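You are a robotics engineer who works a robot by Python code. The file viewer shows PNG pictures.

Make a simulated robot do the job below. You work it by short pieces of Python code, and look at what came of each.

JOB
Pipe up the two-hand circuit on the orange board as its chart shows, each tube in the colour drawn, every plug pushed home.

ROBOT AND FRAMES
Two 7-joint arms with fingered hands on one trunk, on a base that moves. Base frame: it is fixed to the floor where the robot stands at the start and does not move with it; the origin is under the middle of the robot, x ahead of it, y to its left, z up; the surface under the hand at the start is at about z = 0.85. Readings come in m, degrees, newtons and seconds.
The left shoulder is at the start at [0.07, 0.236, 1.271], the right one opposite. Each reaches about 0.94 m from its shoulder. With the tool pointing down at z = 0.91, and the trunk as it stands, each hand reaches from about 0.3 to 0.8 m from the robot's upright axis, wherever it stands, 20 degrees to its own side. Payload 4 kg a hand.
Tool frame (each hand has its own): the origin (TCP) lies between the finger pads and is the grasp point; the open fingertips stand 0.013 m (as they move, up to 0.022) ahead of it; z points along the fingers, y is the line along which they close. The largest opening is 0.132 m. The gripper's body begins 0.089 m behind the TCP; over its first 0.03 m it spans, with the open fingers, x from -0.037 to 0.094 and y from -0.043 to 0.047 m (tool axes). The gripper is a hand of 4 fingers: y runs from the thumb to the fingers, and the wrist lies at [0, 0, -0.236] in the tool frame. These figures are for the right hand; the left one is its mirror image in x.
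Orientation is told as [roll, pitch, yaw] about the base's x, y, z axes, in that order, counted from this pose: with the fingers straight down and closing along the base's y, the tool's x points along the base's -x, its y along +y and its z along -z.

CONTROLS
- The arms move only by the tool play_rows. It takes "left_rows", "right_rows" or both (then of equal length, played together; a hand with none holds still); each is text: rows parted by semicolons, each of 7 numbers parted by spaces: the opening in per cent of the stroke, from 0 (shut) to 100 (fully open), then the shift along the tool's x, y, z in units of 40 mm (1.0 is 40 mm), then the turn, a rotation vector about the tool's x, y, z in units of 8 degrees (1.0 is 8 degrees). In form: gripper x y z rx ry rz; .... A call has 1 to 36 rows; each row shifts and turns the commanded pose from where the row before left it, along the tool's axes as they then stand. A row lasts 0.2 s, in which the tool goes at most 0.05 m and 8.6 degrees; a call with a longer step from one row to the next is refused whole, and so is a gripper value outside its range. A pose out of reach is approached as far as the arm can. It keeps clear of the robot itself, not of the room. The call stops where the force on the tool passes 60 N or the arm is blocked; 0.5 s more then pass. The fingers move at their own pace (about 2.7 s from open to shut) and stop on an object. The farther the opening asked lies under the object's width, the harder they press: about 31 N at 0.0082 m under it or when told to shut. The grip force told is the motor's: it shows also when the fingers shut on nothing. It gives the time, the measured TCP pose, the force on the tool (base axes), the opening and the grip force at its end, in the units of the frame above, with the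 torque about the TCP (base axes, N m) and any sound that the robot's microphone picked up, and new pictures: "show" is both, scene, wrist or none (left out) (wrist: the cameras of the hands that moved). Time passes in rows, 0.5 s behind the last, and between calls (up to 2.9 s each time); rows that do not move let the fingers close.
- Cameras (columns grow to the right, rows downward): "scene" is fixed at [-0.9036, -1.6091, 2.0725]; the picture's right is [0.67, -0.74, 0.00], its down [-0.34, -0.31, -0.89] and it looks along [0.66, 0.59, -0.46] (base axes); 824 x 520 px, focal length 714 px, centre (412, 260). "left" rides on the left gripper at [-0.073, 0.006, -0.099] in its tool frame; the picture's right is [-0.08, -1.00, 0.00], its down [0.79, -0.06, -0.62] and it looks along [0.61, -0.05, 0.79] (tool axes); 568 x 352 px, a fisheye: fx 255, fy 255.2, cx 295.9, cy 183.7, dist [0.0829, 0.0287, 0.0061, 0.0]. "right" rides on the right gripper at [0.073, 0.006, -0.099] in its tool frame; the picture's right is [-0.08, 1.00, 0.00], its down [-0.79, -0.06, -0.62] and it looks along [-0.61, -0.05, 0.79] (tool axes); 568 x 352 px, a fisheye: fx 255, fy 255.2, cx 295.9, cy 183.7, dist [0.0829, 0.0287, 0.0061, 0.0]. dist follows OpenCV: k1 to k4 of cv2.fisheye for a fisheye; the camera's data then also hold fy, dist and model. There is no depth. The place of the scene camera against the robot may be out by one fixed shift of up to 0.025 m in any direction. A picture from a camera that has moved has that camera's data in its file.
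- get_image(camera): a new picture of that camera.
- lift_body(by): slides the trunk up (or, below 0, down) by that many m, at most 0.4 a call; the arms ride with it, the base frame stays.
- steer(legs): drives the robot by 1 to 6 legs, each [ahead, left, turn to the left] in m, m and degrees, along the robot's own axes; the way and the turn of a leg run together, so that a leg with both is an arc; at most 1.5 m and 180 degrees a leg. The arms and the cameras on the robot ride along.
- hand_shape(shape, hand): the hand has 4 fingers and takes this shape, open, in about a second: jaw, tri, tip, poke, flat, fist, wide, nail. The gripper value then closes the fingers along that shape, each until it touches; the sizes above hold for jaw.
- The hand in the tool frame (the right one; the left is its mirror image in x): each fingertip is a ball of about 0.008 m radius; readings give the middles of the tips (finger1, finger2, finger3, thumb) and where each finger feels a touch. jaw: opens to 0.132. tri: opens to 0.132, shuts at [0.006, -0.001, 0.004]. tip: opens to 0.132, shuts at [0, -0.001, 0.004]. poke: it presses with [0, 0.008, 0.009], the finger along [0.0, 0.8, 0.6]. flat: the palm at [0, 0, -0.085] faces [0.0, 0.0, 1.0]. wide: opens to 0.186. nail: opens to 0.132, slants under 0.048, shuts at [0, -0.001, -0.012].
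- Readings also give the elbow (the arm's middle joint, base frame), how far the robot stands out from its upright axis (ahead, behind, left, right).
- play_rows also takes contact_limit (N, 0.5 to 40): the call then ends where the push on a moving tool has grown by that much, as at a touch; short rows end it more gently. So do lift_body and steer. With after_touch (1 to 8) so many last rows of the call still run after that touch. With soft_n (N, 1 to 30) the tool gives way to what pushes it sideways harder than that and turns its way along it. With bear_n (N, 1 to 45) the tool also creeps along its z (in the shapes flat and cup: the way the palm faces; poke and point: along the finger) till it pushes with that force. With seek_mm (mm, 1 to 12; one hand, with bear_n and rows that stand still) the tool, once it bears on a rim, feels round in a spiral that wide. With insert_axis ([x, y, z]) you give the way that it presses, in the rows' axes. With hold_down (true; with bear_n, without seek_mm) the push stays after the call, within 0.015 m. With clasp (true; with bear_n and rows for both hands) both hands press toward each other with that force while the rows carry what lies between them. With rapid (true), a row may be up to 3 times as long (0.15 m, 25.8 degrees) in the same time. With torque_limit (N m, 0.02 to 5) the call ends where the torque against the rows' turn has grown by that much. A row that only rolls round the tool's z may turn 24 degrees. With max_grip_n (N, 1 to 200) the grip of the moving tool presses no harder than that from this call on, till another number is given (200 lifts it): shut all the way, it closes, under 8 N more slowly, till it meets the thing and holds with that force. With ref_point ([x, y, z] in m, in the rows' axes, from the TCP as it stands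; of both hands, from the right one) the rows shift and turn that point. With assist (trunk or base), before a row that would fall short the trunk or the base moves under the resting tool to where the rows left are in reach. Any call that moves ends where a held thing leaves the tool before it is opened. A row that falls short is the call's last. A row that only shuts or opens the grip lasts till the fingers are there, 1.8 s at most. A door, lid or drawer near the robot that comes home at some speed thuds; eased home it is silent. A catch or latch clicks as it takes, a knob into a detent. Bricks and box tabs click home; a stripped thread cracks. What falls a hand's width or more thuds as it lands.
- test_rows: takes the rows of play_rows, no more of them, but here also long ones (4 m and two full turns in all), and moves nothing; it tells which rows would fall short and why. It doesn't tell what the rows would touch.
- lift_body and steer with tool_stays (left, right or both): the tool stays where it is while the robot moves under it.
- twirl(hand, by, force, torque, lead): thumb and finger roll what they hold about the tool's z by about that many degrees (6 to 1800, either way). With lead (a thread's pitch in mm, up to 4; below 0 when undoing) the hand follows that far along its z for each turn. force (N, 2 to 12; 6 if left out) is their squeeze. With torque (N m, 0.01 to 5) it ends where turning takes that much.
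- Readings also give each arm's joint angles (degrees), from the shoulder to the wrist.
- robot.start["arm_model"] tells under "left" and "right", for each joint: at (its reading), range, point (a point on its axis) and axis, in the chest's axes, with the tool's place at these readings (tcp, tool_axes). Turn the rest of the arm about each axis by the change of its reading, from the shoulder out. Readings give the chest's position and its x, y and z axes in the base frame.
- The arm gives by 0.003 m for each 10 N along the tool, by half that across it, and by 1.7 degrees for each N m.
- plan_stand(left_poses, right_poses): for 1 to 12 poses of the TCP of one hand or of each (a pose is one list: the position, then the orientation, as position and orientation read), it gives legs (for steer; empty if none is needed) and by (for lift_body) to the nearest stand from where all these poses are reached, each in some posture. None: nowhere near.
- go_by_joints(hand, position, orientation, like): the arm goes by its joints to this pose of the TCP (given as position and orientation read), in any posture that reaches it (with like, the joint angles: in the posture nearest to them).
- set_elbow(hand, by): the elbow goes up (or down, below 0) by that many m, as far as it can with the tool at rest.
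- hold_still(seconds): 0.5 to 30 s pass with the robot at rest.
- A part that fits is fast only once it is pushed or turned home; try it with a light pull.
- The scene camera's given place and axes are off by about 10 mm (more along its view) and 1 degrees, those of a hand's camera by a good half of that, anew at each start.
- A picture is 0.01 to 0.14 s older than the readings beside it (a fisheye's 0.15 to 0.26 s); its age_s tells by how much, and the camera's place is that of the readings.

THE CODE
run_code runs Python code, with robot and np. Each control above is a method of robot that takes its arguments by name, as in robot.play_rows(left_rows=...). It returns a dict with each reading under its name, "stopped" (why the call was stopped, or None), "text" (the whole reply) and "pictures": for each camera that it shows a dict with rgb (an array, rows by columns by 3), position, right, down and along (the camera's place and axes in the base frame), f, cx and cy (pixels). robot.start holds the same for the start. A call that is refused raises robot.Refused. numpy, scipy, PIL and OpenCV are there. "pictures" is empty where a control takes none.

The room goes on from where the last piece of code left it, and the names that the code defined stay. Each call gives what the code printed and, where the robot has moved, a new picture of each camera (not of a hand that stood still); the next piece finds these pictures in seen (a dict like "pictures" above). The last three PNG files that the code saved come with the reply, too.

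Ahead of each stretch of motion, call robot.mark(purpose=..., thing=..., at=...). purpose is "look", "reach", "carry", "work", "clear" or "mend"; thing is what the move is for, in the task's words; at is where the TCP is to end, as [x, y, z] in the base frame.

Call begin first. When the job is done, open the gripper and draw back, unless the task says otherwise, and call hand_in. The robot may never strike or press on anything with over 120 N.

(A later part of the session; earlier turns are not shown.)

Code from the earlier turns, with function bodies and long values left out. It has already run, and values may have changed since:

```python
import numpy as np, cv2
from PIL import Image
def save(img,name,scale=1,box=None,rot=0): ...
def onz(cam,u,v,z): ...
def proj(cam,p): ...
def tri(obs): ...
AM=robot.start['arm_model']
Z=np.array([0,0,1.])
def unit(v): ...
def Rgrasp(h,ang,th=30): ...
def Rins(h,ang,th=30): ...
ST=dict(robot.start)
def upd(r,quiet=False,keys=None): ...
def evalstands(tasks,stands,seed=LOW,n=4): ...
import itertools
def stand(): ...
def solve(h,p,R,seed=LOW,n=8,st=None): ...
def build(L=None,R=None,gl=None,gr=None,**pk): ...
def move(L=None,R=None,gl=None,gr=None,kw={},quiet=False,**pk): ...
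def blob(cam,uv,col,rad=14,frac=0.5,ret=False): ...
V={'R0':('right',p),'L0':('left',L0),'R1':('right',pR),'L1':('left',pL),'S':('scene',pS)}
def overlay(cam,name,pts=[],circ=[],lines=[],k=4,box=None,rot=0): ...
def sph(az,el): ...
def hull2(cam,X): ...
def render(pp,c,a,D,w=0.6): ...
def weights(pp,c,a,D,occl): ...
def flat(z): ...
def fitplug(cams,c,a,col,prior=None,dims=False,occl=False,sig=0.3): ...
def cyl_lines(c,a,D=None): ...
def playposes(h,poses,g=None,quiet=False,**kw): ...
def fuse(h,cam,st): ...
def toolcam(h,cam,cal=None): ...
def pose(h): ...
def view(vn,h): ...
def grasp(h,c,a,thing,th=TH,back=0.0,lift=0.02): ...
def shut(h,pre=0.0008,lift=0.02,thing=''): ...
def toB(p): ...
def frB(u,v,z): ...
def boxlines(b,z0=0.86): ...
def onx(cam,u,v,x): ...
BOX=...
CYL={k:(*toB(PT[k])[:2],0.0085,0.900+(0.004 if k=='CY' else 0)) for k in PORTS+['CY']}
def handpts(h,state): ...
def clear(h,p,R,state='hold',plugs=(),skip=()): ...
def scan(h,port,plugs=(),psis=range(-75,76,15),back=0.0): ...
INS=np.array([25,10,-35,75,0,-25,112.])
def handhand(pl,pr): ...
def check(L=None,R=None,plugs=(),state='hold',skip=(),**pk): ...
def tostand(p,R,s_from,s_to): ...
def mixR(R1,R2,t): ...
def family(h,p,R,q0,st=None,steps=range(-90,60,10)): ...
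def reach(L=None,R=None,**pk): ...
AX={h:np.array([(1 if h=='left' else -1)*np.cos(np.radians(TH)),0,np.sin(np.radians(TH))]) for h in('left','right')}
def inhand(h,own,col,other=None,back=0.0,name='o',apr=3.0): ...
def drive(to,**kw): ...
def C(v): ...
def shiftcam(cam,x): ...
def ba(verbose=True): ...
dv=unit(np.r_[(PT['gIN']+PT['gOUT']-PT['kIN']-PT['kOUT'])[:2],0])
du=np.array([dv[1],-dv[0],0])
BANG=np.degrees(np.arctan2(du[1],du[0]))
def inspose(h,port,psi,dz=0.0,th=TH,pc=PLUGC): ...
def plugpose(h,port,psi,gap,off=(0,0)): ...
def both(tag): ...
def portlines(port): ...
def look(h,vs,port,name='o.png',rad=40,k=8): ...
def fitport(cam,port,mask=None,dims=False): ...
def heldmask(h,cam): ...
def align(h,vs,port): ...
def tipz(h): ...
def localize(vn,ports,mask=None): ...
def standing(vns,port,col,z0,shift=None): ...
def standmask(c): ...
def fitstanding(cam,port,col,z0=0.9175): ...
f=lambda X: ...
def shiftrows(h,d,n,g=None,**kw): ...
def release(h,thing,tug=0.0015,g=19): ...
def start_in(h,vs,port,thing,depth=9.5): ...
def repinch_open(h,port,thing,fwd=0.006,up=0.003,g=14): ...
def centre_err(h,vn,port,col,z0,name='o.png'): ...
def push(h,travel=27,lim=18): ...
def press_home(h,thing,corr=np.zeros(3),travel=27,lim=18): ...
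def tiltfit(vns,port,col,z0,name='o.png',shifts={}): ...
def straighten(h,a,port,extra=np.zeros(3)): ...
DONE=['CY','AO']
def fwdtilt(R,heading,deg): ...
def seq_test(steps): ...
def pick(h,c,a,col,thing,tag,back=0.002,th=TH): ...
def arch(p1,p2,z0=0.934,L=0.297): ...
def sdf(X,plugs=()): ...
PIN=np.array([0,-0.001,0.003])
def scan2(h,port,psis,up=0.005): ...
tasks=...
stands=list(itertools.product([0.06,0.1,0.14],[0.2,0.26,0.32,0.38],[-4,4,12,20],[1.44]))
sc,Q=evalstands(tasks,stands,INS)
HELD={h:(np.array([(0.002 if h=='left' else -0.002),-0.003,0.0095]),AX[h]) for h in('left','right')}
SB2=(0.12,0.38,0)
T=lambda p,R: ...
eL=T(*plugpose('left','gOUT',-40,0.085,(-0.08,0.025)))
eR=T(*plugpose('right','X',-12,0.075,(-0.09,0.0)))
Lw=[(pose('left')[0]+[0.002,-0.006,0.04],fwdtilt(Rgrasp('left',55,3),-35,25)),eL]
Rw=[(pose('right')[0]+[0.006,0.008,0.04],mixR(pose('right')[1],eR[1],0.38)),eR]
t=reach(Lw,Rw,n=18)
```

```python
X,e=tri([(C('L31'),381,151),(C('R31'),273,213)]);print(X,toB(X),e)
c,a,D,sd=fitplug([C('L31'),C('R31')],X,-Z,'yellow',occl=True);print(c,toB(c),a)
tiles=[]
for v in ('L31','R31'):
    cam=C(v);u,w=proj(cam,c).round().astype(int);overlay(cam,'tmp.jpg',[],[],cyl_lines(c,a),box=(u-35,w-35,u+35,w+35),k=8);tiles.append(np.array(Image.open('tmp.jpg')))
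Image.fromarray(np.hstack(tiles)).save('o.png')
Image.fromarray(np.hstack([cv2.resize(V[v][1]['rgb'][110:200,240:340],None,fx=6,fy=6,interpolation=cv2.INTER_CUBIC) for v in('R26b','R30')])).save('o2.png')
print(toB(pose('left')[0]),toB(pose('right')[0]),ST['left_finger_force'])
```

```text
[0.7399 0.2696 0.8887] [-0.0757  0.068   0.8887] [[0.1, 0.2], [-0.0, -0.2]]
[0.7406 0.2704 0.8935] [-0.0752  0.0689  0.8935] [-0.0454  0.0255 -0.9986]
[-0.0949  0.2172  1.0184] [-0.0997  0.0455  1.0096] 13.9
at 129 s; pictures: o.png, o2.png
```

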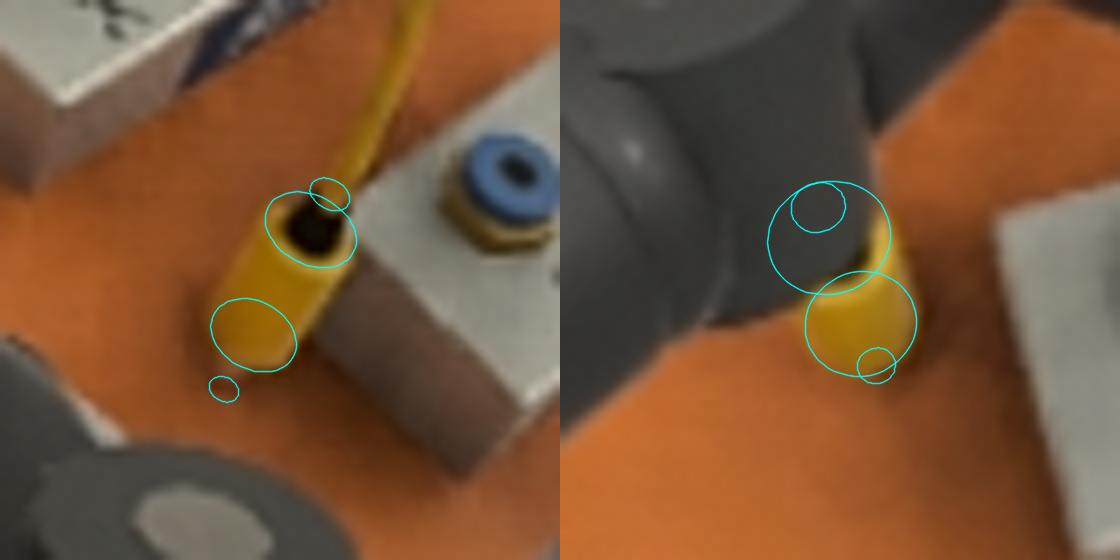

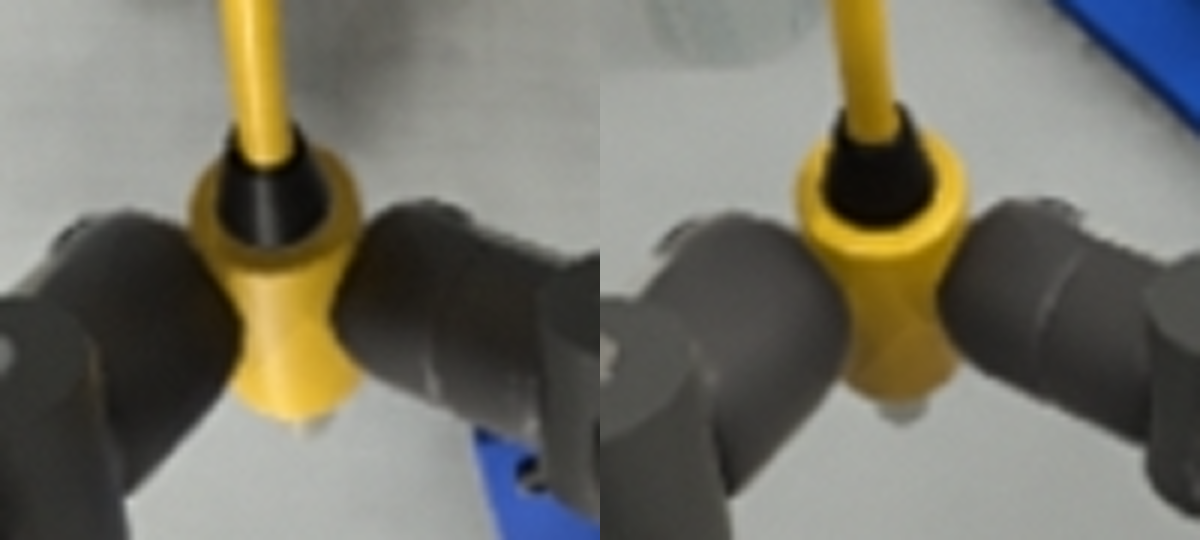

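```python
pB=frB(-0.075,0.069,0.948)
RhR=Rins('right',-12+BANG,30);fwR=unit(np.r_[RhR[:2,2],0])
preB=pB+0.005*Z-RhR@PIN-0.045*fwR+0.015*Z
Lw=[(pose('left')[0]+[0,0,0.06],pose('left')[1])]
Rw=[(pose('right')[0]-0.022*fwR-0.008*Z,mixR(pose('right')[1],RhR,0.5)),(preB,RhR)]
check(Lw,Rw,plugs=DONE,state='open',n=9)
robot.mark(purpose='mend',thing='loose plug of the front yellow tube',at=preB.tolist())
move(Lw,Rw,gl=0,gr=28,n=9)
upd(robot.hold_still(seconds=1.5))
vs=both('32')
```

```text
0 d 0.165 el [89, 89] (78, 'th', 'th') [(114.6, 'gIN', 'th'), (99.2, 'A', 'mid')]
1 d 0.166 el [89, 88] (78, 'th', 'th') [(121.9, 'gIN', 'th'), (98.1, 'A', 'mid')]
2 d 0.166 el [89, 87] (78, 'th', 'th') [(129.3, 'gIN', 'th'), (96.2, 'A', 'mid')]
3 d 0.166 el [89, 87] (78, 'th', 'th') [(136.7, 'gIN', 'th'), (92.9, 'A', 'mid')]
4 d 0.166 el [89, 86] (79, 'th', 'th') [(144.1, 'gIN', 'th'), (88.7, 'A', 'mid')]
5 d 0.166 el [89, 86] (81, 'th', 'th') [(151.5, 'gIN', 'th'), (84.0, 'A', 'mid')]
6 d 0.168 el [89, 85] (83, 'th', 'body') [(158.9, 'gIN', 'th'), (78.9, 'A', 'mid')]
7 d 0.171 el [89, 85] (83, 'th', 'body') [(166.3, 'gIN', 'th'), (73.6, 'A', 'mid')]
8 d 0.173 el [89, 85] (83, 'th', 'body') [(170.0, 'gIN', 'th'), (71.1, 'A', 'mid')]
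every row is in reach
t 132.0 stopped None
  left [0.7447, 0.4196, 1.0784] [-0.5, -64.9, -49.1] F [-0.4, 0.2, -0.2] T [0.03, 0.02, 0.01] w 0.0088 g 14.0 q [58, 50, -90, 103, -2, -10, 157]
  right [0.6972, 0.2826, 0.9703] [0.2, 60.1, 159.0] F [0.5, -0.4, -0.3] T [0.0, 0.0, 0.05] w 0.0365 g 0.0 q [3, -4, -45, 89, 68, -30, 86]
   {'left_touch': [None, [-0.0007, 0.0041, 0.0061], None, [-0.0007, -0.0077, 0.0063]], "left joints allow a turn about the tool's z of": [350.0, -20.0], "right joints allow a turn about the tool's z of": [20.0, -270.0]}
   err left [ 0.1 -0.4 -0. ] mm 0.1 deg
   err right [ 1.2 -4.1  0.8] mm 0.2 deg
t 133.5 stopped None
  left [0.7447, 0.4196, 1.0785] [-0.5, -64.9, -49.1] F [0.4, 0.7, 0.3] T [-0.01, 0.0, -0.03] w 0.0088 g 13.6 q [58, 50, -90, 103, -2, -10, 157]
  right [0.6972, 0.2827, 0.9703] [0.2, 60.1, 159.0] F [0.3, 0.3, -0.4] T [-0.03, -0.01, 0.0] w 0.0365 g 0.1 q [3, -4, -45, 89, 68, -30, 86]
   {'left_mean force': [0.18, -0.18, -0.35], 'left_touch': [None, [-0.0014, 0.0035, 0.0058], None, [-0.0015, -0.0084, 0.006]], 'right_mean force': [-0.12, 0.02, -0.14]}
at 134 s; pictures: scene, right, left
```

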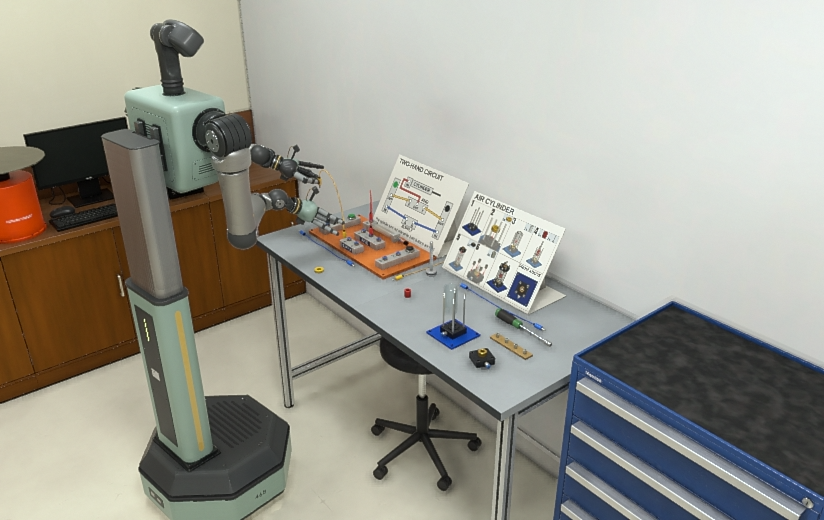

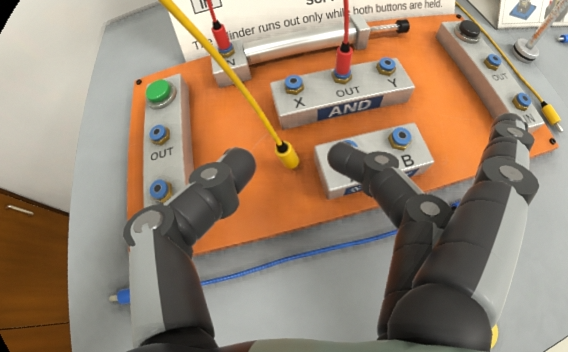

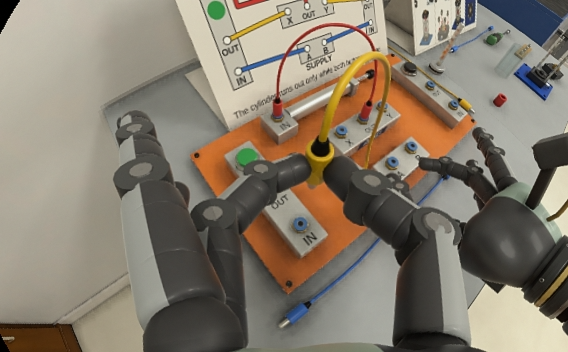

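```python
cam=C('R32');c,a,D,sd=fitplug([cam],onz(cam,287,155,0.895),-Z,'yellow',occl=True);print(toB(c),a,sd)
cs=view('S32','scene');print(tri([(cam,*proj(cam,c)),(cs,*blob(cs,proj(cs,c),'yellow',rad=7))]))
u,w=proj(cam,c).round().astype(int);overlay(cam,'o.png',[],[],cyl_lines(c,a),box=(u-35,w-35,u+35,w+35),k=8)
overlay(cs,'o2.png',[c],[],[],box=(290,150,400,260),k=7)
```

```text
[-0.0706  0.0738  0.8885] [-0.1671 -0.2152 -0.9622] [0.5929 0.1625 1.2052 0.2559 0.193 ]
(array([0.7431, 0.2752, 0.8936]), [[-0.0, 0.3], [0.1, -0.0]])
at 134 s; pictures: o.png, o2.png
```

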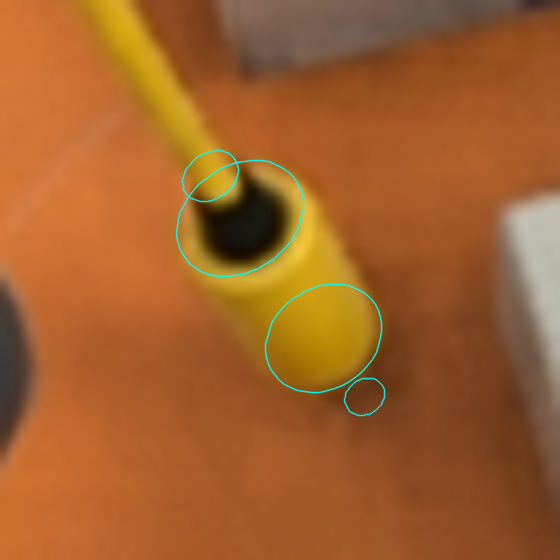

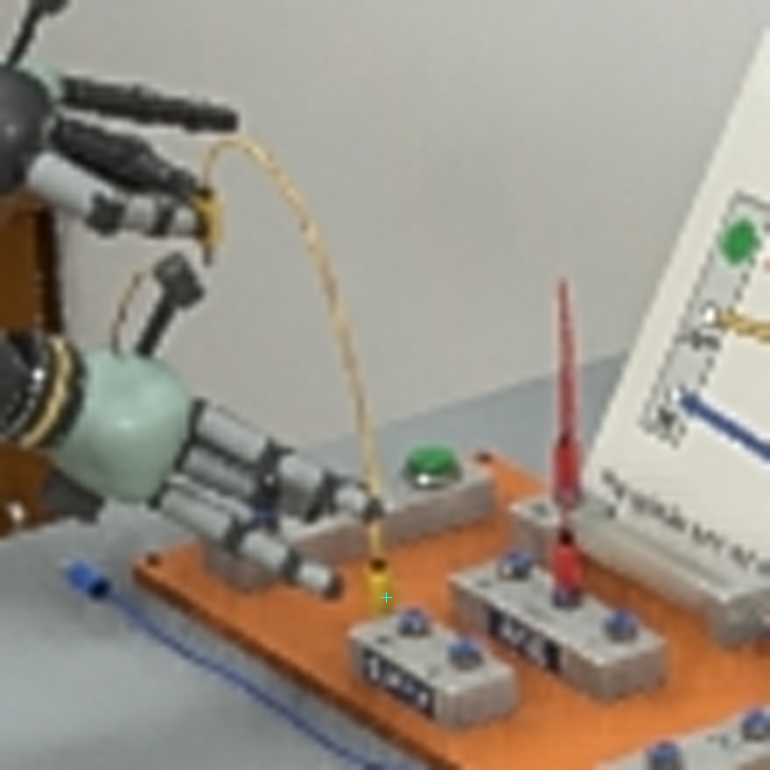

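```python
p0,R0_=pose('left')
Lw=[(p0-0.055*dv+0.02*du+0.035*Z,R0_),(p0-0.06*dv+0.02*du+0.095*Z,R0_)]
check(Lw,None,plugs=DONE,n=10)
robot.mark(purpose='mend',thing='loose plug of the front yellow tube',at=Lw[-1][0].tolist())
move(Lw,None,n=10)
upd(robot.hold_still(seconds=1.0),quiet=True)
vs=both('33');cs=view('S33','scene');print(ST['left_finger_force'])
overlay(cs,'o2.png',[],[],[],box=(290,130,400,260),k=6)
```

```text
0 d 0.170 el [89, 85] (79, 'th', 'cam') [(169.4, 'gOUT', 'sp-1')]
1 d 0.163 el [89, 85] (66, 'th', 'cam') [(167.5, 'gOUT', 'sp-1')]
2 d 0.161 el [89, 85] (57, 'th', 'cam') [(161.6, 'redarch', 'mid')]
3 d 0.163 el [89, 85] (52, 'th', 'cam') [(154.7, 'redarch', 'mid')]
4 d 0.168 el [89, 85] (52, 'th', 'cam') [(152.7, 'redarch', 'mid')]
5 d 0.176 el [89, 85] (57, 'th', 'cam') [(155.2, 'redarch', 'mid')]
6 d 0.186 el [89, 85] (64, 'th', 'cam') [(159.9, 'redarch', 'mid')]
7 d 0.199 el [89, 85] (73, 'th', 'cam') [(166.9, 'redarch', 'mid')]
8 d 0.214 el [89, 85] (85, 'th', 'cam') [(176.2, 'redarch', 'mid')]
9 d 0.222 el [89, 85] (92, 'th', 'cam') [(181.6, 'redarch', 'mid')]
every row is in reach
t 136.3 stopped stopped in row 10 (left hand): the held thing left the tool; the commanded pose is now the measured one
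  left [0.7523, 0.3568, 1.1709] [-0.5, -64.9, -49.1] F [-0.1, 0.2, 0.1] T [-0.02, 0.01, -0.04] w 0.0 g 0.0 q [67, 44, -86, 109, -14, -20, 167]
   {"left joints allow a turn about the tool's z of": [360.0, -10.0], 'heard': 'thud', 'stopped in row 10 (left hand)': 'the held thing left the tool; the commanded pose is now the measured one'}
   err left [-3.   0.2 -3. ] mm 0.1 deg
30.9
at 138 s; pictures: scene, left, o2.png
```

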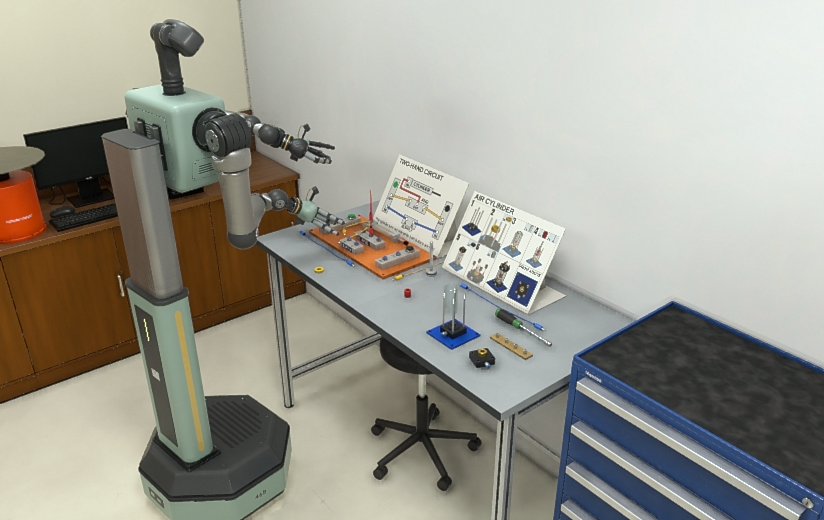

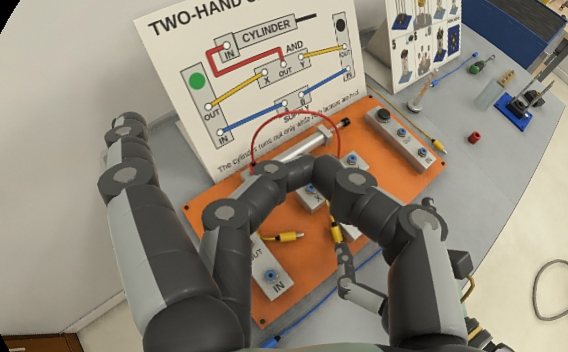

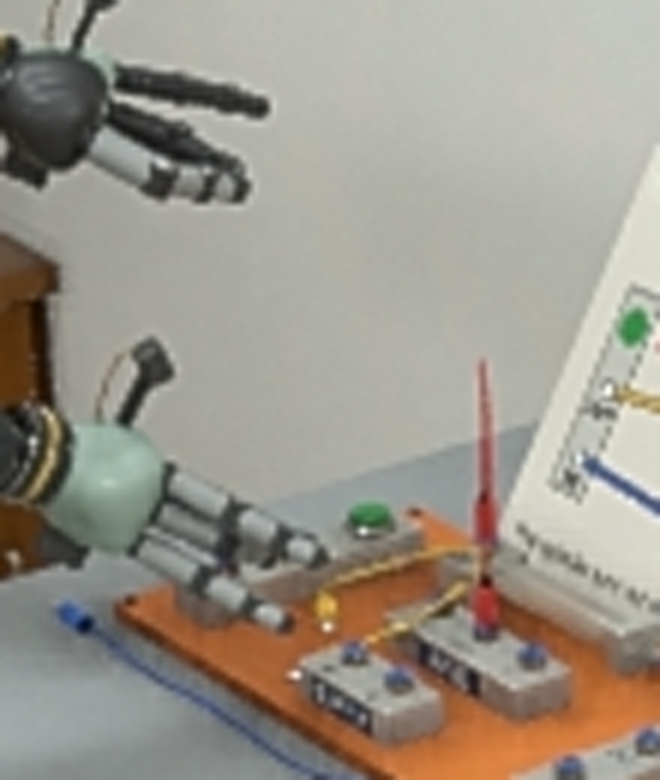

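```python
save(V['R33'][1]['rgb'],'o.png',3.5,(110,0,470,240));save(V['L33'][1]['rgb'],'o2.png',5,(200,110,400,300))
```

```text
at 138 s; pictures: o.png, o2.png
```

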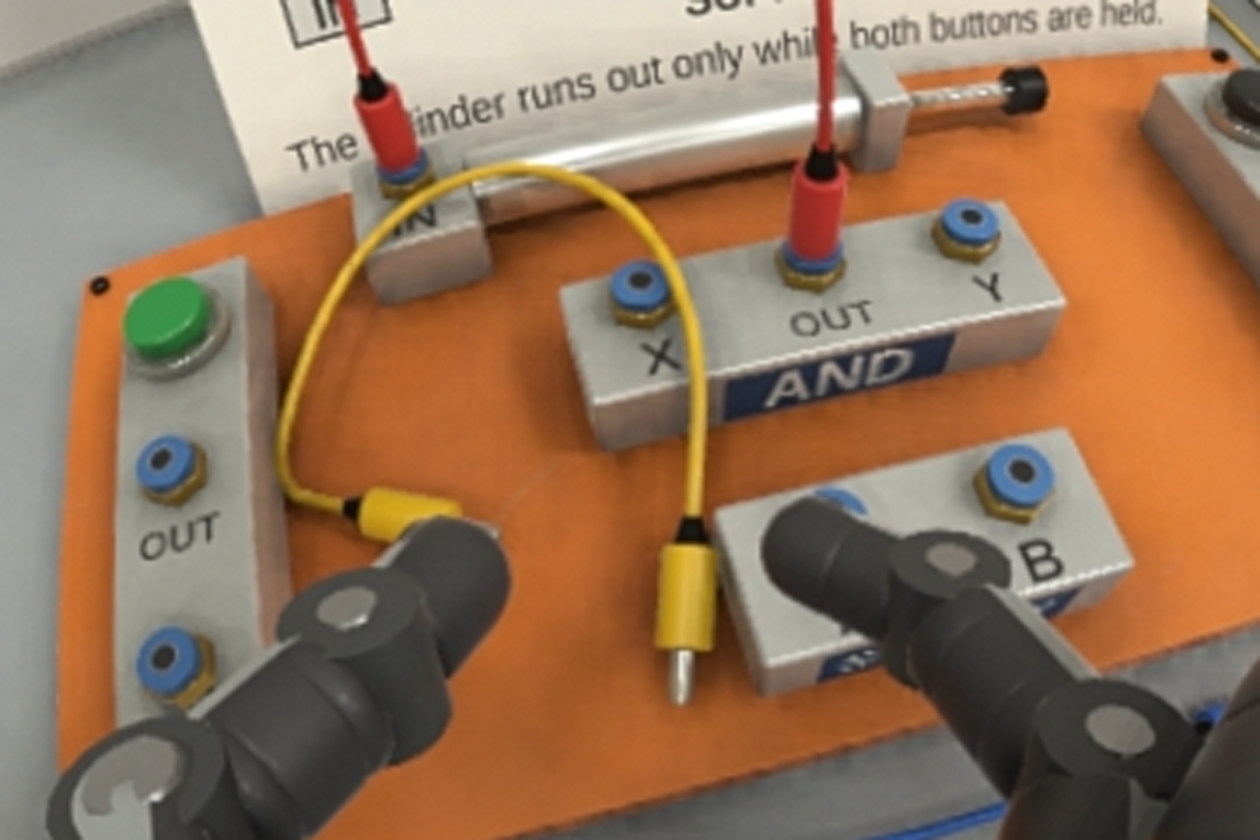

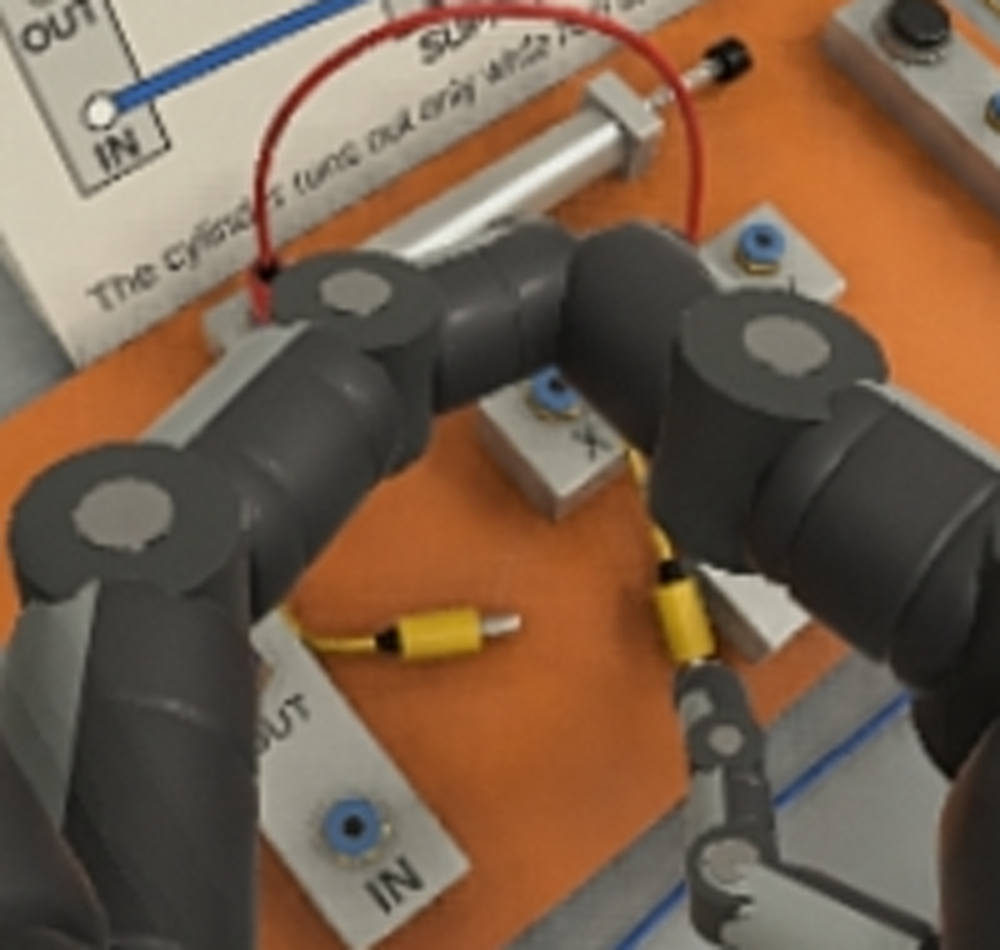

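```python
def strip(vns,box,name,k=5):
    tiles=[]
    for v in vns:
        t=cv2.resize(V[v][1]['rgb'][box[1]:box[3],box[0]:box[2]],None,fx=k,fy=k,interpolation=cv2.INTER_CUBIC);cv2.putText(t,v,(3,15),0,0.5,(255,0,255),1)
        for y in range(0,t.shape[0],10*k): cv2.line(t,(0,y),(12,y),(0,255,255),1)
        tiles.append(t)
    return np.hstack(tiles)
Image.fromarray(np.vstack([strip(['L29','L29b','L30','L31','L32'],(290,125,350,195),''),strip(['L4','L5','L6','L8','L10'],(290,125,350,195),''),strip(['R26','R26b','R30','R4','R5'],(258,120,318,190),'')])).save('o.png')
for h,v,col in (('left','L6','red'),('left','L10','red'),('left','L29b','yellow'),('left','L30','yellow'),('left','L32','yellow'),('right','R5','red'),('right','R17','red'),('right','R26b','yellow'),('right','R30','yellow')):
    print(v,V[v][1]['ft'][[1,3]].tolist())
```

```text
L6 [[0.0003, 0.009, 0.0051], [0.0001, -0.0146, 0.0028]]
L10 [[-0.0004, 0.0085, 0.0048], [0.0001, -0.0146, 0.0028]]
L29b [[0.0001, 0.0094, 0.0054], [-0.0001, -0.0141, 0.0025]]
L30 [[0.0001, 0.0094, 0.0054], [-0.0001, -0.0141, 0.0025]]
L32 [[0.0001, 0.0094, 0.0054], [-0.0001, -0.0141, 0.0025]]
R5 [[-0.0003, 0.0096, 0.0046], [-0.0003, -0.0137, 0.0024]]
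R17 [[-0.0004, 0.0097, 0.0043], [-0.0003, -0.0137, 0.0024]]
R26b [[0.0004, 0.0085, 0.0061], [0.0004, -0.015, 0.0032]]
R30 [[-0.0006, 0.0096, 0.0055], [0.0002, -0.014, 0.0022]]
at 138 s; pictures: o.png
```

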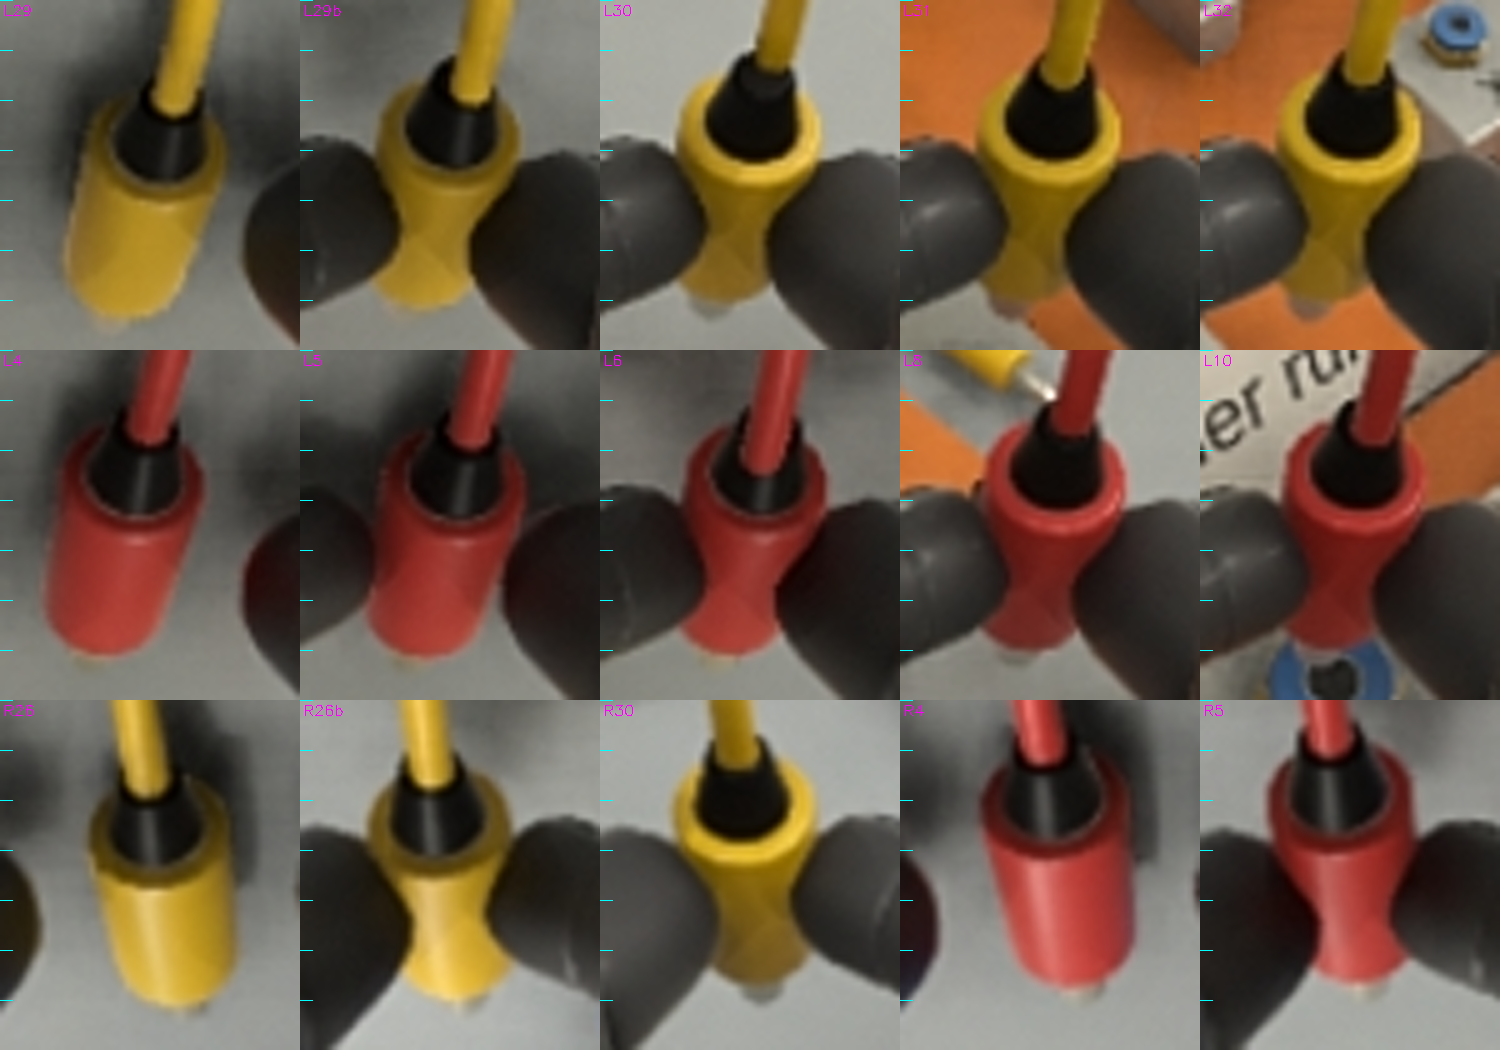

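```python
ZB=0.864
o1=[(C('L33'),200+440/5-.5,110+636/5-.5),(C('R33'),110+412/3.5-.5,517/3.5-.5)];X,e=tri(o1);print(toB(X),e)
c1,a1,D,sd=fitplug([C('L33'),C('R33')],X,sph(np.radians(-118),0),'yellow',occl=True);print('P1',c1,toB(c1),a1,np.degrees(np.arctan2(a1[1],a1[0])))
X,e=tri([(C('L33'),200+685/5-.5,110+618/5-.5),(C('R33'),110+686/3.5-.5,597/3.5-.5)]);print(toB(X),e)
c2,a2,D,sd=fitplug([C('L33'),C('R33')],X,sph(np.radians(160),-0.3),'yellow',occl=True);print('P2',c2,toB(c2),a2)
tiles=[]
for v in ('L33','R33'):
    cam=C(v);u,w=proj(cam,(c1+c2)/2).round().astype(int);overlay(cam,'tmp.jpg',[],[],cyl_lines(c1,a1)+cyl_lines(c2,a2),box=(u-70,w-45,u+70,w+45),k=5);tiles.append(np.array(Image.open('tmp.jpg')))
Image.fromarray(np.hstack(tiles)).save('o.png')
ang1=np.degrees(np.arctan2(a1[1],a1[0]))
for cz in (1.44,1.38,1.32):
    st=(*stand()[:3],cz)
    print(cz,'pick',solve('left',c1+[0,0,-0.005],Rgrasp('left',ang1,0),[80,20,-100,60,-60,0,-20],st=st))
    for seed in ([30,20,-40,70,-20,0,110],[85,30,-130,60,10,10,-155]):
        print('   hang',solve('left',frB(-0.10,0.14,1.2),Rins('left',-70+BANG,35),seed,st=st),'horiz',solve('left',frB(-0.014,0.191,0.92),Rins('left',-40+BANG,0),seed,st=st))
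    print('   X',solve('right',*inspose('right','X',-12),[15,0,-45,70,55,-30,105],st=st))
```

```text
[-0.0402  0.1275  0.8763] [[0.0, -0.1], [-0.1, 0.2]]
P1 [0.7851 0.3234 0.8756] [-0.0396  0.1282  0.8756] [-0.5903 -0.8069 -0.0225] -126.18608200121224
[-0.0864  0.0614  0.8818] [[-0.1, 0.4], [0.5, -0.6]]
P2 [0.7283 0.265  0.8812] [-0.0865  0.0616  0.8812] [-0.8403  0.4746 -0.2621]
1.44 pick (array([  68.6887,  -22.922 , -147.    ,   13.4176,  -47.2433,   40.4344,  -59.9519]), np.float64(-1.0))
   hang (array([ 57.7214,  31.375 , -49.0109,  92.0132, -64.5041,   1.4475, 146.1843]), np.float64(19.495942462498633)) horiz (array([ 34.215 ,   6.5709, -49.222 ,  25.2333,  -8.6367,  47.7591, 113.0466]), np.float64(23.23331754510476))
   hang (array([ 114.9075,   26.39  , -143.8359,   97.94  ,   12.1181,   18.5381, -172.    ]), np.float64(0.0)) horiz (array([  33.734 ,    0.0538, -105.4727,    2.    ,   55.4778,   32.6951, -172.    ]), np.float64(-1.0))
   X (array([ 20.9725,   1.9095, -53.3994,  59.9786,  55.1094, -32.9002, 117.8775]), np.float64(24.90945801209065))
1.38 pick (array([  75.6008,  -23.    , -147.    ,   18.2315,  -50.0263,   39.2932,  -61.3711]), np.float64(-1.0))
   hang (array([ 65.1018,  32.2562, -50.0082,  93.9518, -66.7659,   4.2451, 153.3185]), np.float64(17.23409327549463)) horiz (array([ 27.5968,  16.4764, -45.3022,  53.1134, -10.222 ,  31.652 , 115.4975]), np.float64(39.476407192180766))
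   hang (array([ 118.1932,   31.5661, -135.0085,  100.2019,    1.5115,   21.8594, -172.    ]), np.float64(0.0)) horiz (array([  52.0076,   11.5543, -134.5937,   33.2379,   61.6297,    3.6225, -167.9884]), np.float64(4.011627381156444))
   X (array([ 19.162 ,   2.7491, -49.2421,  73.1622,  59.352 , -37.0336, 104.5715]), np.float64(24.647965385961797))
1.32 pick (array([  83.2502,  -23.    , -147.    ,   23.1363,  -52.8174,   44.0357,  -60.195 ]), np.float64(-1.0))
   hang (array([ 73.1064,  32.5068, -51.2661,  94.0387, -68.7831,   7.8351, 159.3317]), np.float64(12.668311562586439)) horiz (array([ 25.3104,  21.2064, -41.8337,  68.3299, -12.3647,  21.5381, 118.1573]), np.float64(44.2063541234547))
   hang (array([ 123.1043,   33.4086, -130.8484,  100.5984,   -3.5725,   25.6877, -168.8229]), np.float64(3.1770914103767325)) horiz (array([  66.8629,   17.2392, -144.4819,   56.6266,   62.5276,   -7.4397, -172.    ]), np.float64(0.0))
   X (array([ 17.1983,  -0.5503, -42.2503,  83.4645,  62.7736, -38.0785,  89.028 ]), np.float64(21.22637555956468))
at 138 s; pictures: o.png
```

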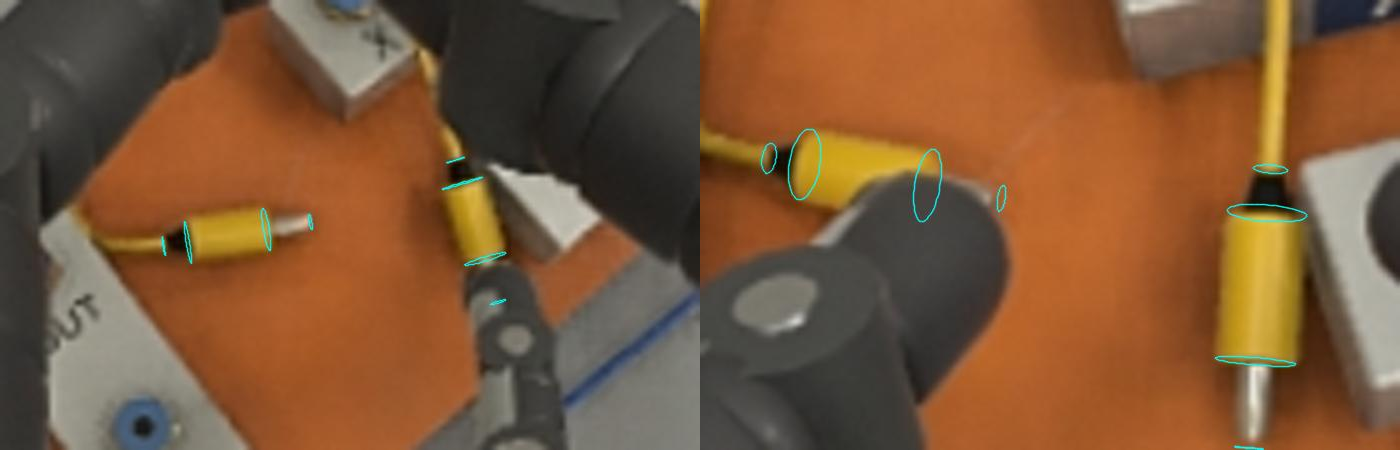

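```python
vs=both('s0')
sc=robot.get_image(camera='scene')
print(sc.keys())
im=sc['pictures']['scene']['rgb'] if 'pictures' in sc else sc['rgb']
Image.fromarray(im).resize((1648,1040),Image.LANCZOS).save('sc.png')
Image.fromarray(C(vs['left'])['rgb']).resize((1420,880),Image.LANCZOS).save('l.png')
Image.fromarray(C(vs['right'])['rgb']).resize((1420,880),Image.LANCZOS).save('r.png')
```

```text
dict_keys(['stopped', 'text', 'taken', 'pictures'])
at 138 s; pictures: sc.png, l.png, r.png
```

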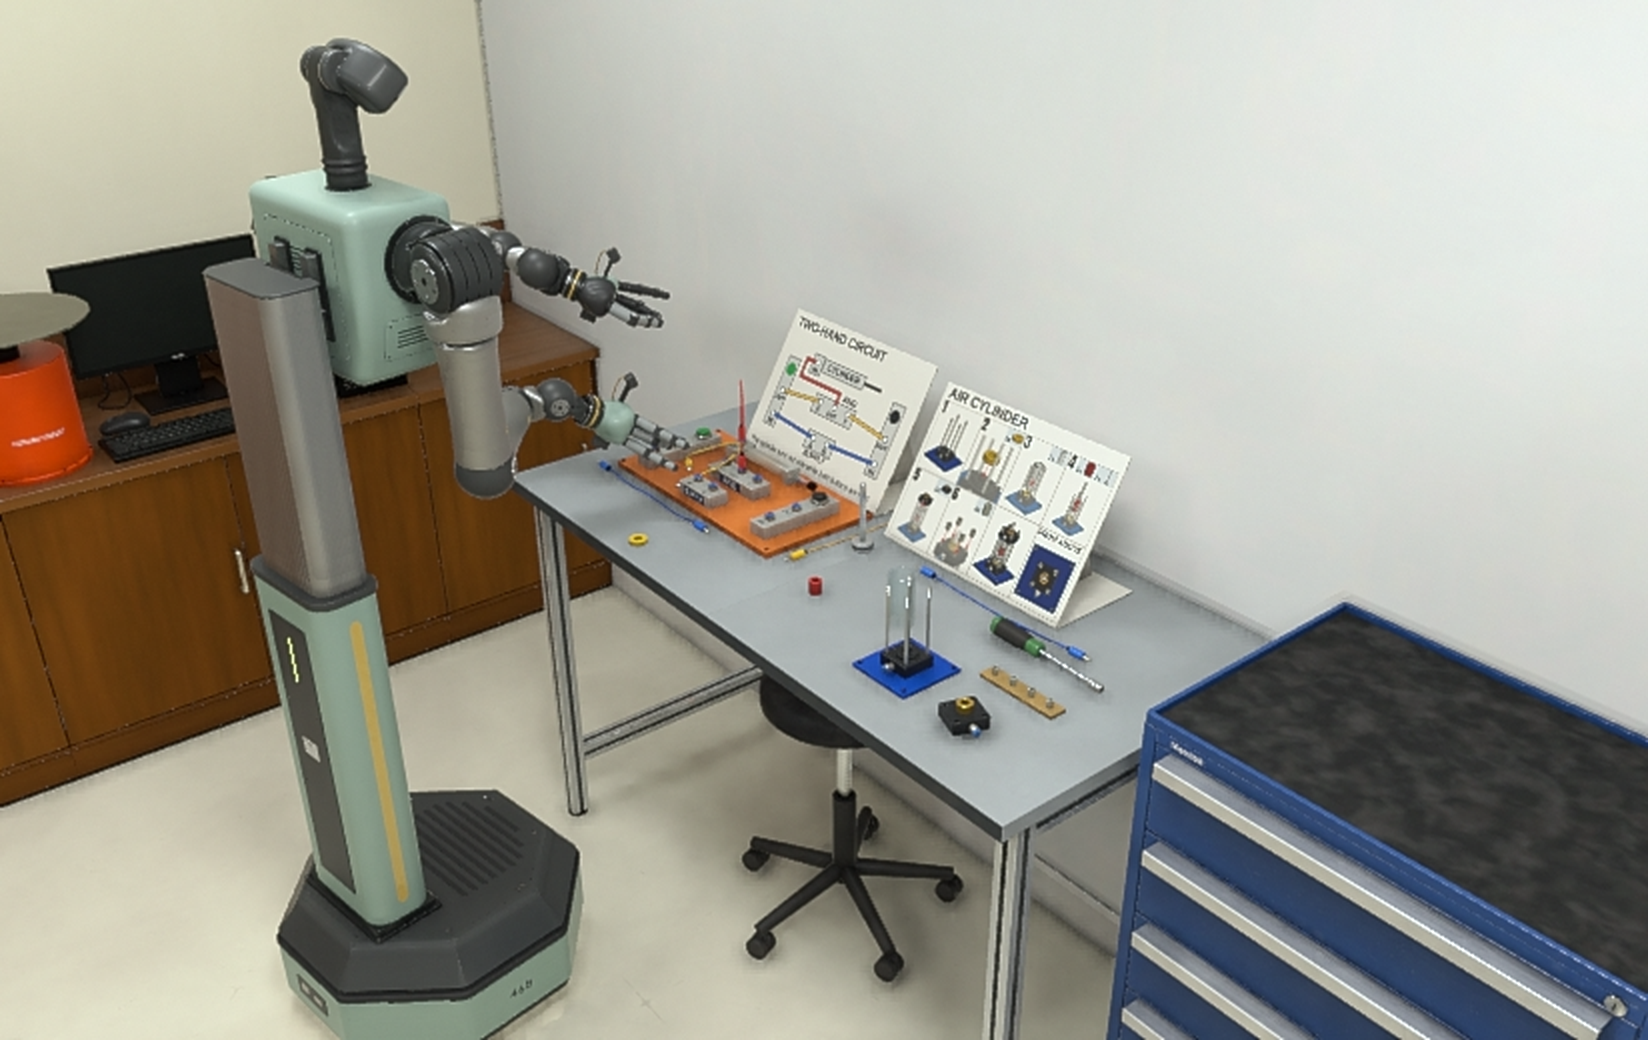

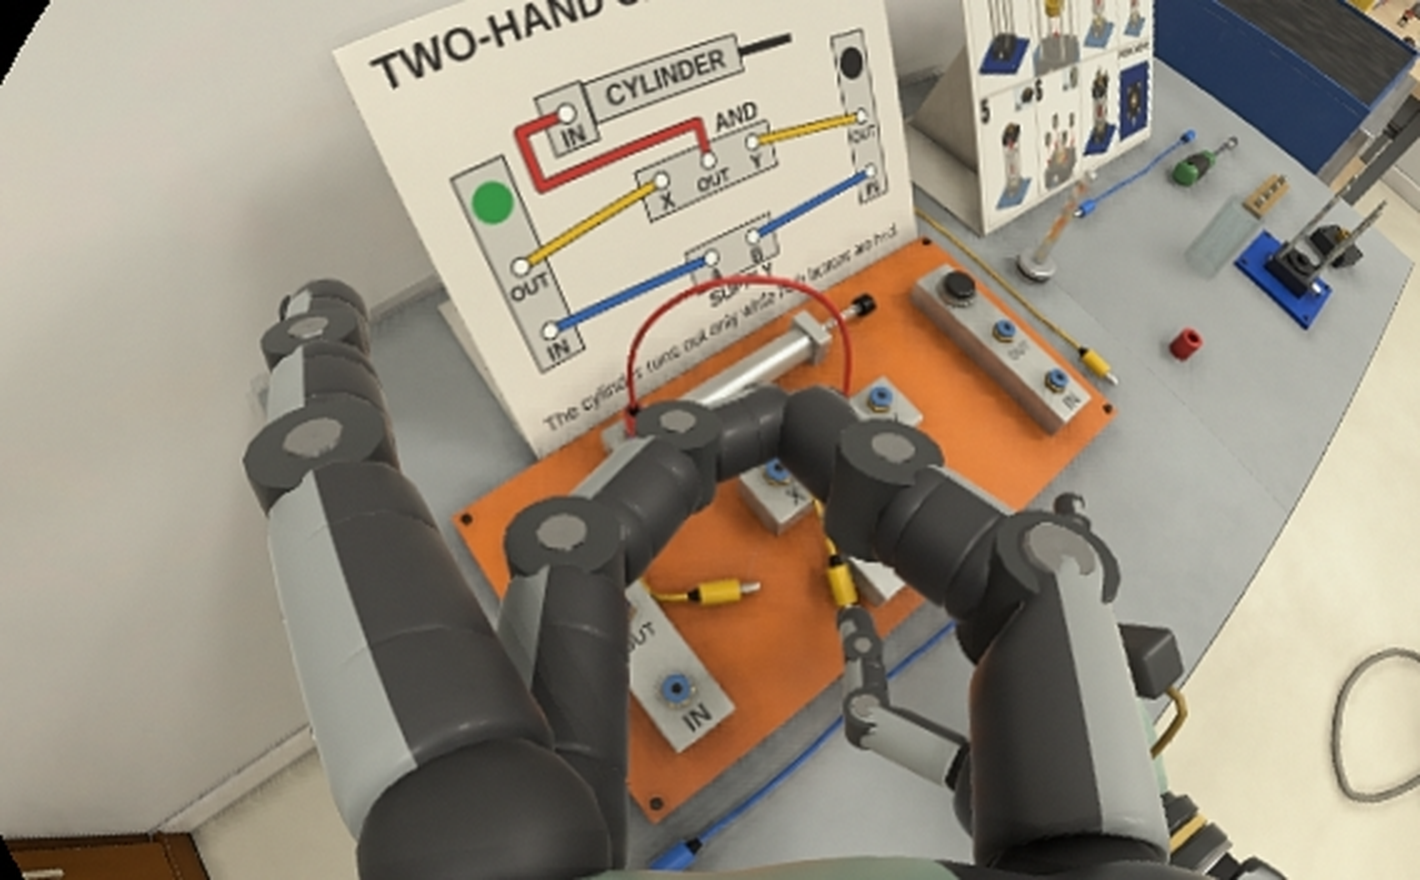

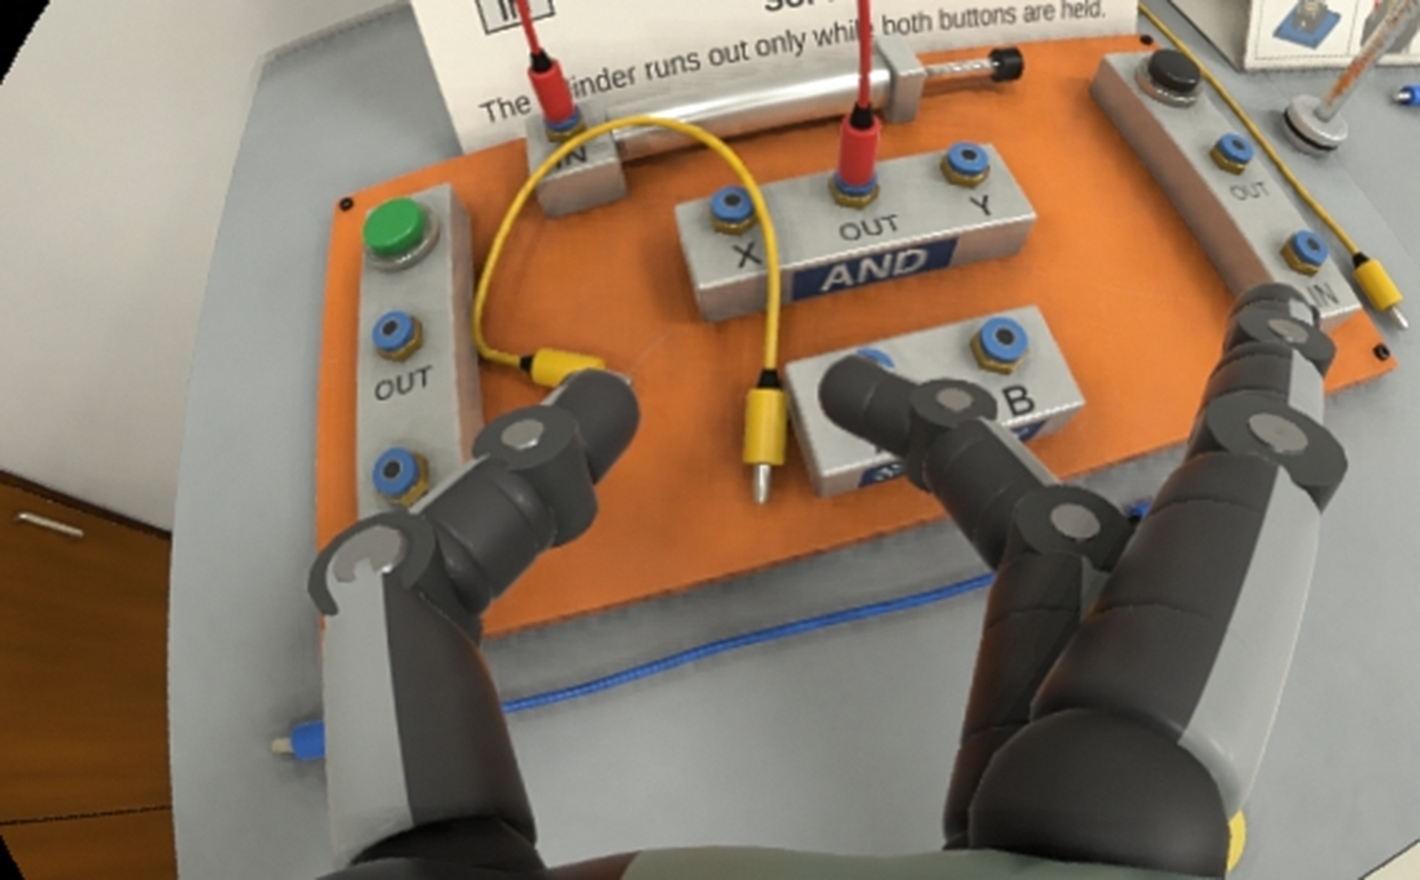

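```python
print({h:np.array(AM[h]['range']).round().tolist() for h in AM})
print({k:v for k,v in ST.items() if 'out' in k or 'stand' in k or 'chest' in k})
print(BOX); print(CYL)
print(c1,a1,c2,a2)
print(ST['left_fingertips'],ST['right_fingertips'])
```

```text
{'left': [[-66.0, 170.0], [-23.0, 147.0], [-147.0, 147.0], [2.0, 144.0], [-84.0, 84.0], [-115.0, 115.0], [-172.0, 172.0]], 'right': [[-66.0, 170.0], [-23.0, 147.0], [-147.0, 147.0], [2.0, 144.0], [-84.0, 84.0], [-115.0, 115.0], [-172.0, 172.0]]}
{'stands out': [0.715, 0.288, 0.527, 0.3], 'chest position': [0.1264, 0.3781, 1.4441], 'chest axes': [[1.0, -0.007, -0.0029], [0.007, 1.0, -0.001], [0.0029, 0.001, 1.0]], "left joints allow a turn about the tool's z of": [360.0, -10.0], "right joints allow a turn about the tool's z of": [20.0, -270.0]}
{'AND': (-0.032, 0.017, -0.071, 0.071, 0.888), 'SUP': (-0.117, -0.068, -0.046, 0.046, 0.888), 'G': (-0.105, 0.069, 0.171, 0.212, 0.888), 'K': (-0.105, 0.069, -0.212, -0.17, 0.888), 'CYb': (np.float64(0.06486622758126832), np.float64(0.09686622758126832), np.float64(0.09600157216991288), np.float64(0.14300157216991288), 0.888), 'barrel': (np.float64(0.06786622758126833), np.float64(0.09386622758126832), -0.05, 0.09, 0.889), 'rod': (np.float64(0.07286622758126832), np.float64(0.08886622758126833), -0.115, -0.05, 0.884), 'board': (-0.132, 0.128, -0.255, 0.255, 0.864)}
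{'gIN': (np.float64(-0.07448623854800517), np.float64(0.19181544126072284), 0.0085, 0.9), 'gOUT': (np.float64(-0.01407040818496007), np.float64(0.19129551145738596), 0.0085, 0.9), 'A': (np.float64(-0.08465727592769393), np.float64(0.02526150551073374), 0.0085, 0.9), 'B': (np.float64(-0.08483727909540019), np.float64(-0.024750489903702412), 0.0085, 0.9), 'X': (np.float64(0.0006455582364711999), np.float64(0.05004288925649509), 0.0085, 0.9), 'AO': (np.float64(0.0), np.float64(0.0), 0.0085, 0.9), 'Y': (np.float64(0.0006250589108679204), np.float64(-0.04954530614413196), 0.0085, 0.9), 'kIN': (np.float64(-0.07427689702142552), np.float64(-0.19050038286824764), 0.0085, 0.9), 'kOUT': (np.float64(-0.014279749711539592), np.float64(-0.1907001764851731), 0.0085, 0.9), 'CY': (np.float64(0.08086622758126832), np.float64(0.11100157216991288), 0.0085, 0.9), 'green': (np.float64(0.041109654985646754), np.float64(0.19141900172145354), 0.014, 0.903), 'black': (np.float64(0.041109654985646754), np.float64(-0.19141900172145354), 0.014, 0.903), 'piston': (0.031, -0.328, 0.005, 0.985), 'pbase': (0.031, -0.328, 0.02, 0.863), 'glass': (-0.082, -0.56, 0.023, 0.945), 'rcyl': (np.float64(-0.13188316486071783), np.float64(-0.39775703761881104), 0.011, 0.876), 'ring': (np.float64(-0.2710925614087682), np.float64(-0.05306327665754142), 0.017, 0.858), 'rods': (np.float64(-0.16909316887736875), np.float64(-0.6824076210485377), 0.04, 1.0)}
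[0.7851 0.3234 0.8756] [-0.5903 -0.8069 -0.0225] [0.7283 0.265  0.8812] [-0.8403  0.4746 -0.2621]
[[-0.0232, 0.0876, 0.0002], [-0.0003, 0.0032, 0.0047], [0.0229, 0.0879, -0.0011], [0.0002, -0.0059, 0.0019]] [[0.0223, 0.1022, -0.0113], [0.0006, 0.0265, 0.005], [-0.0227, 0.1027, -0.0118], [-0.0008, -0.0282, 0.004]]
at 138 s; pictures: none, as the robot has not moved
```

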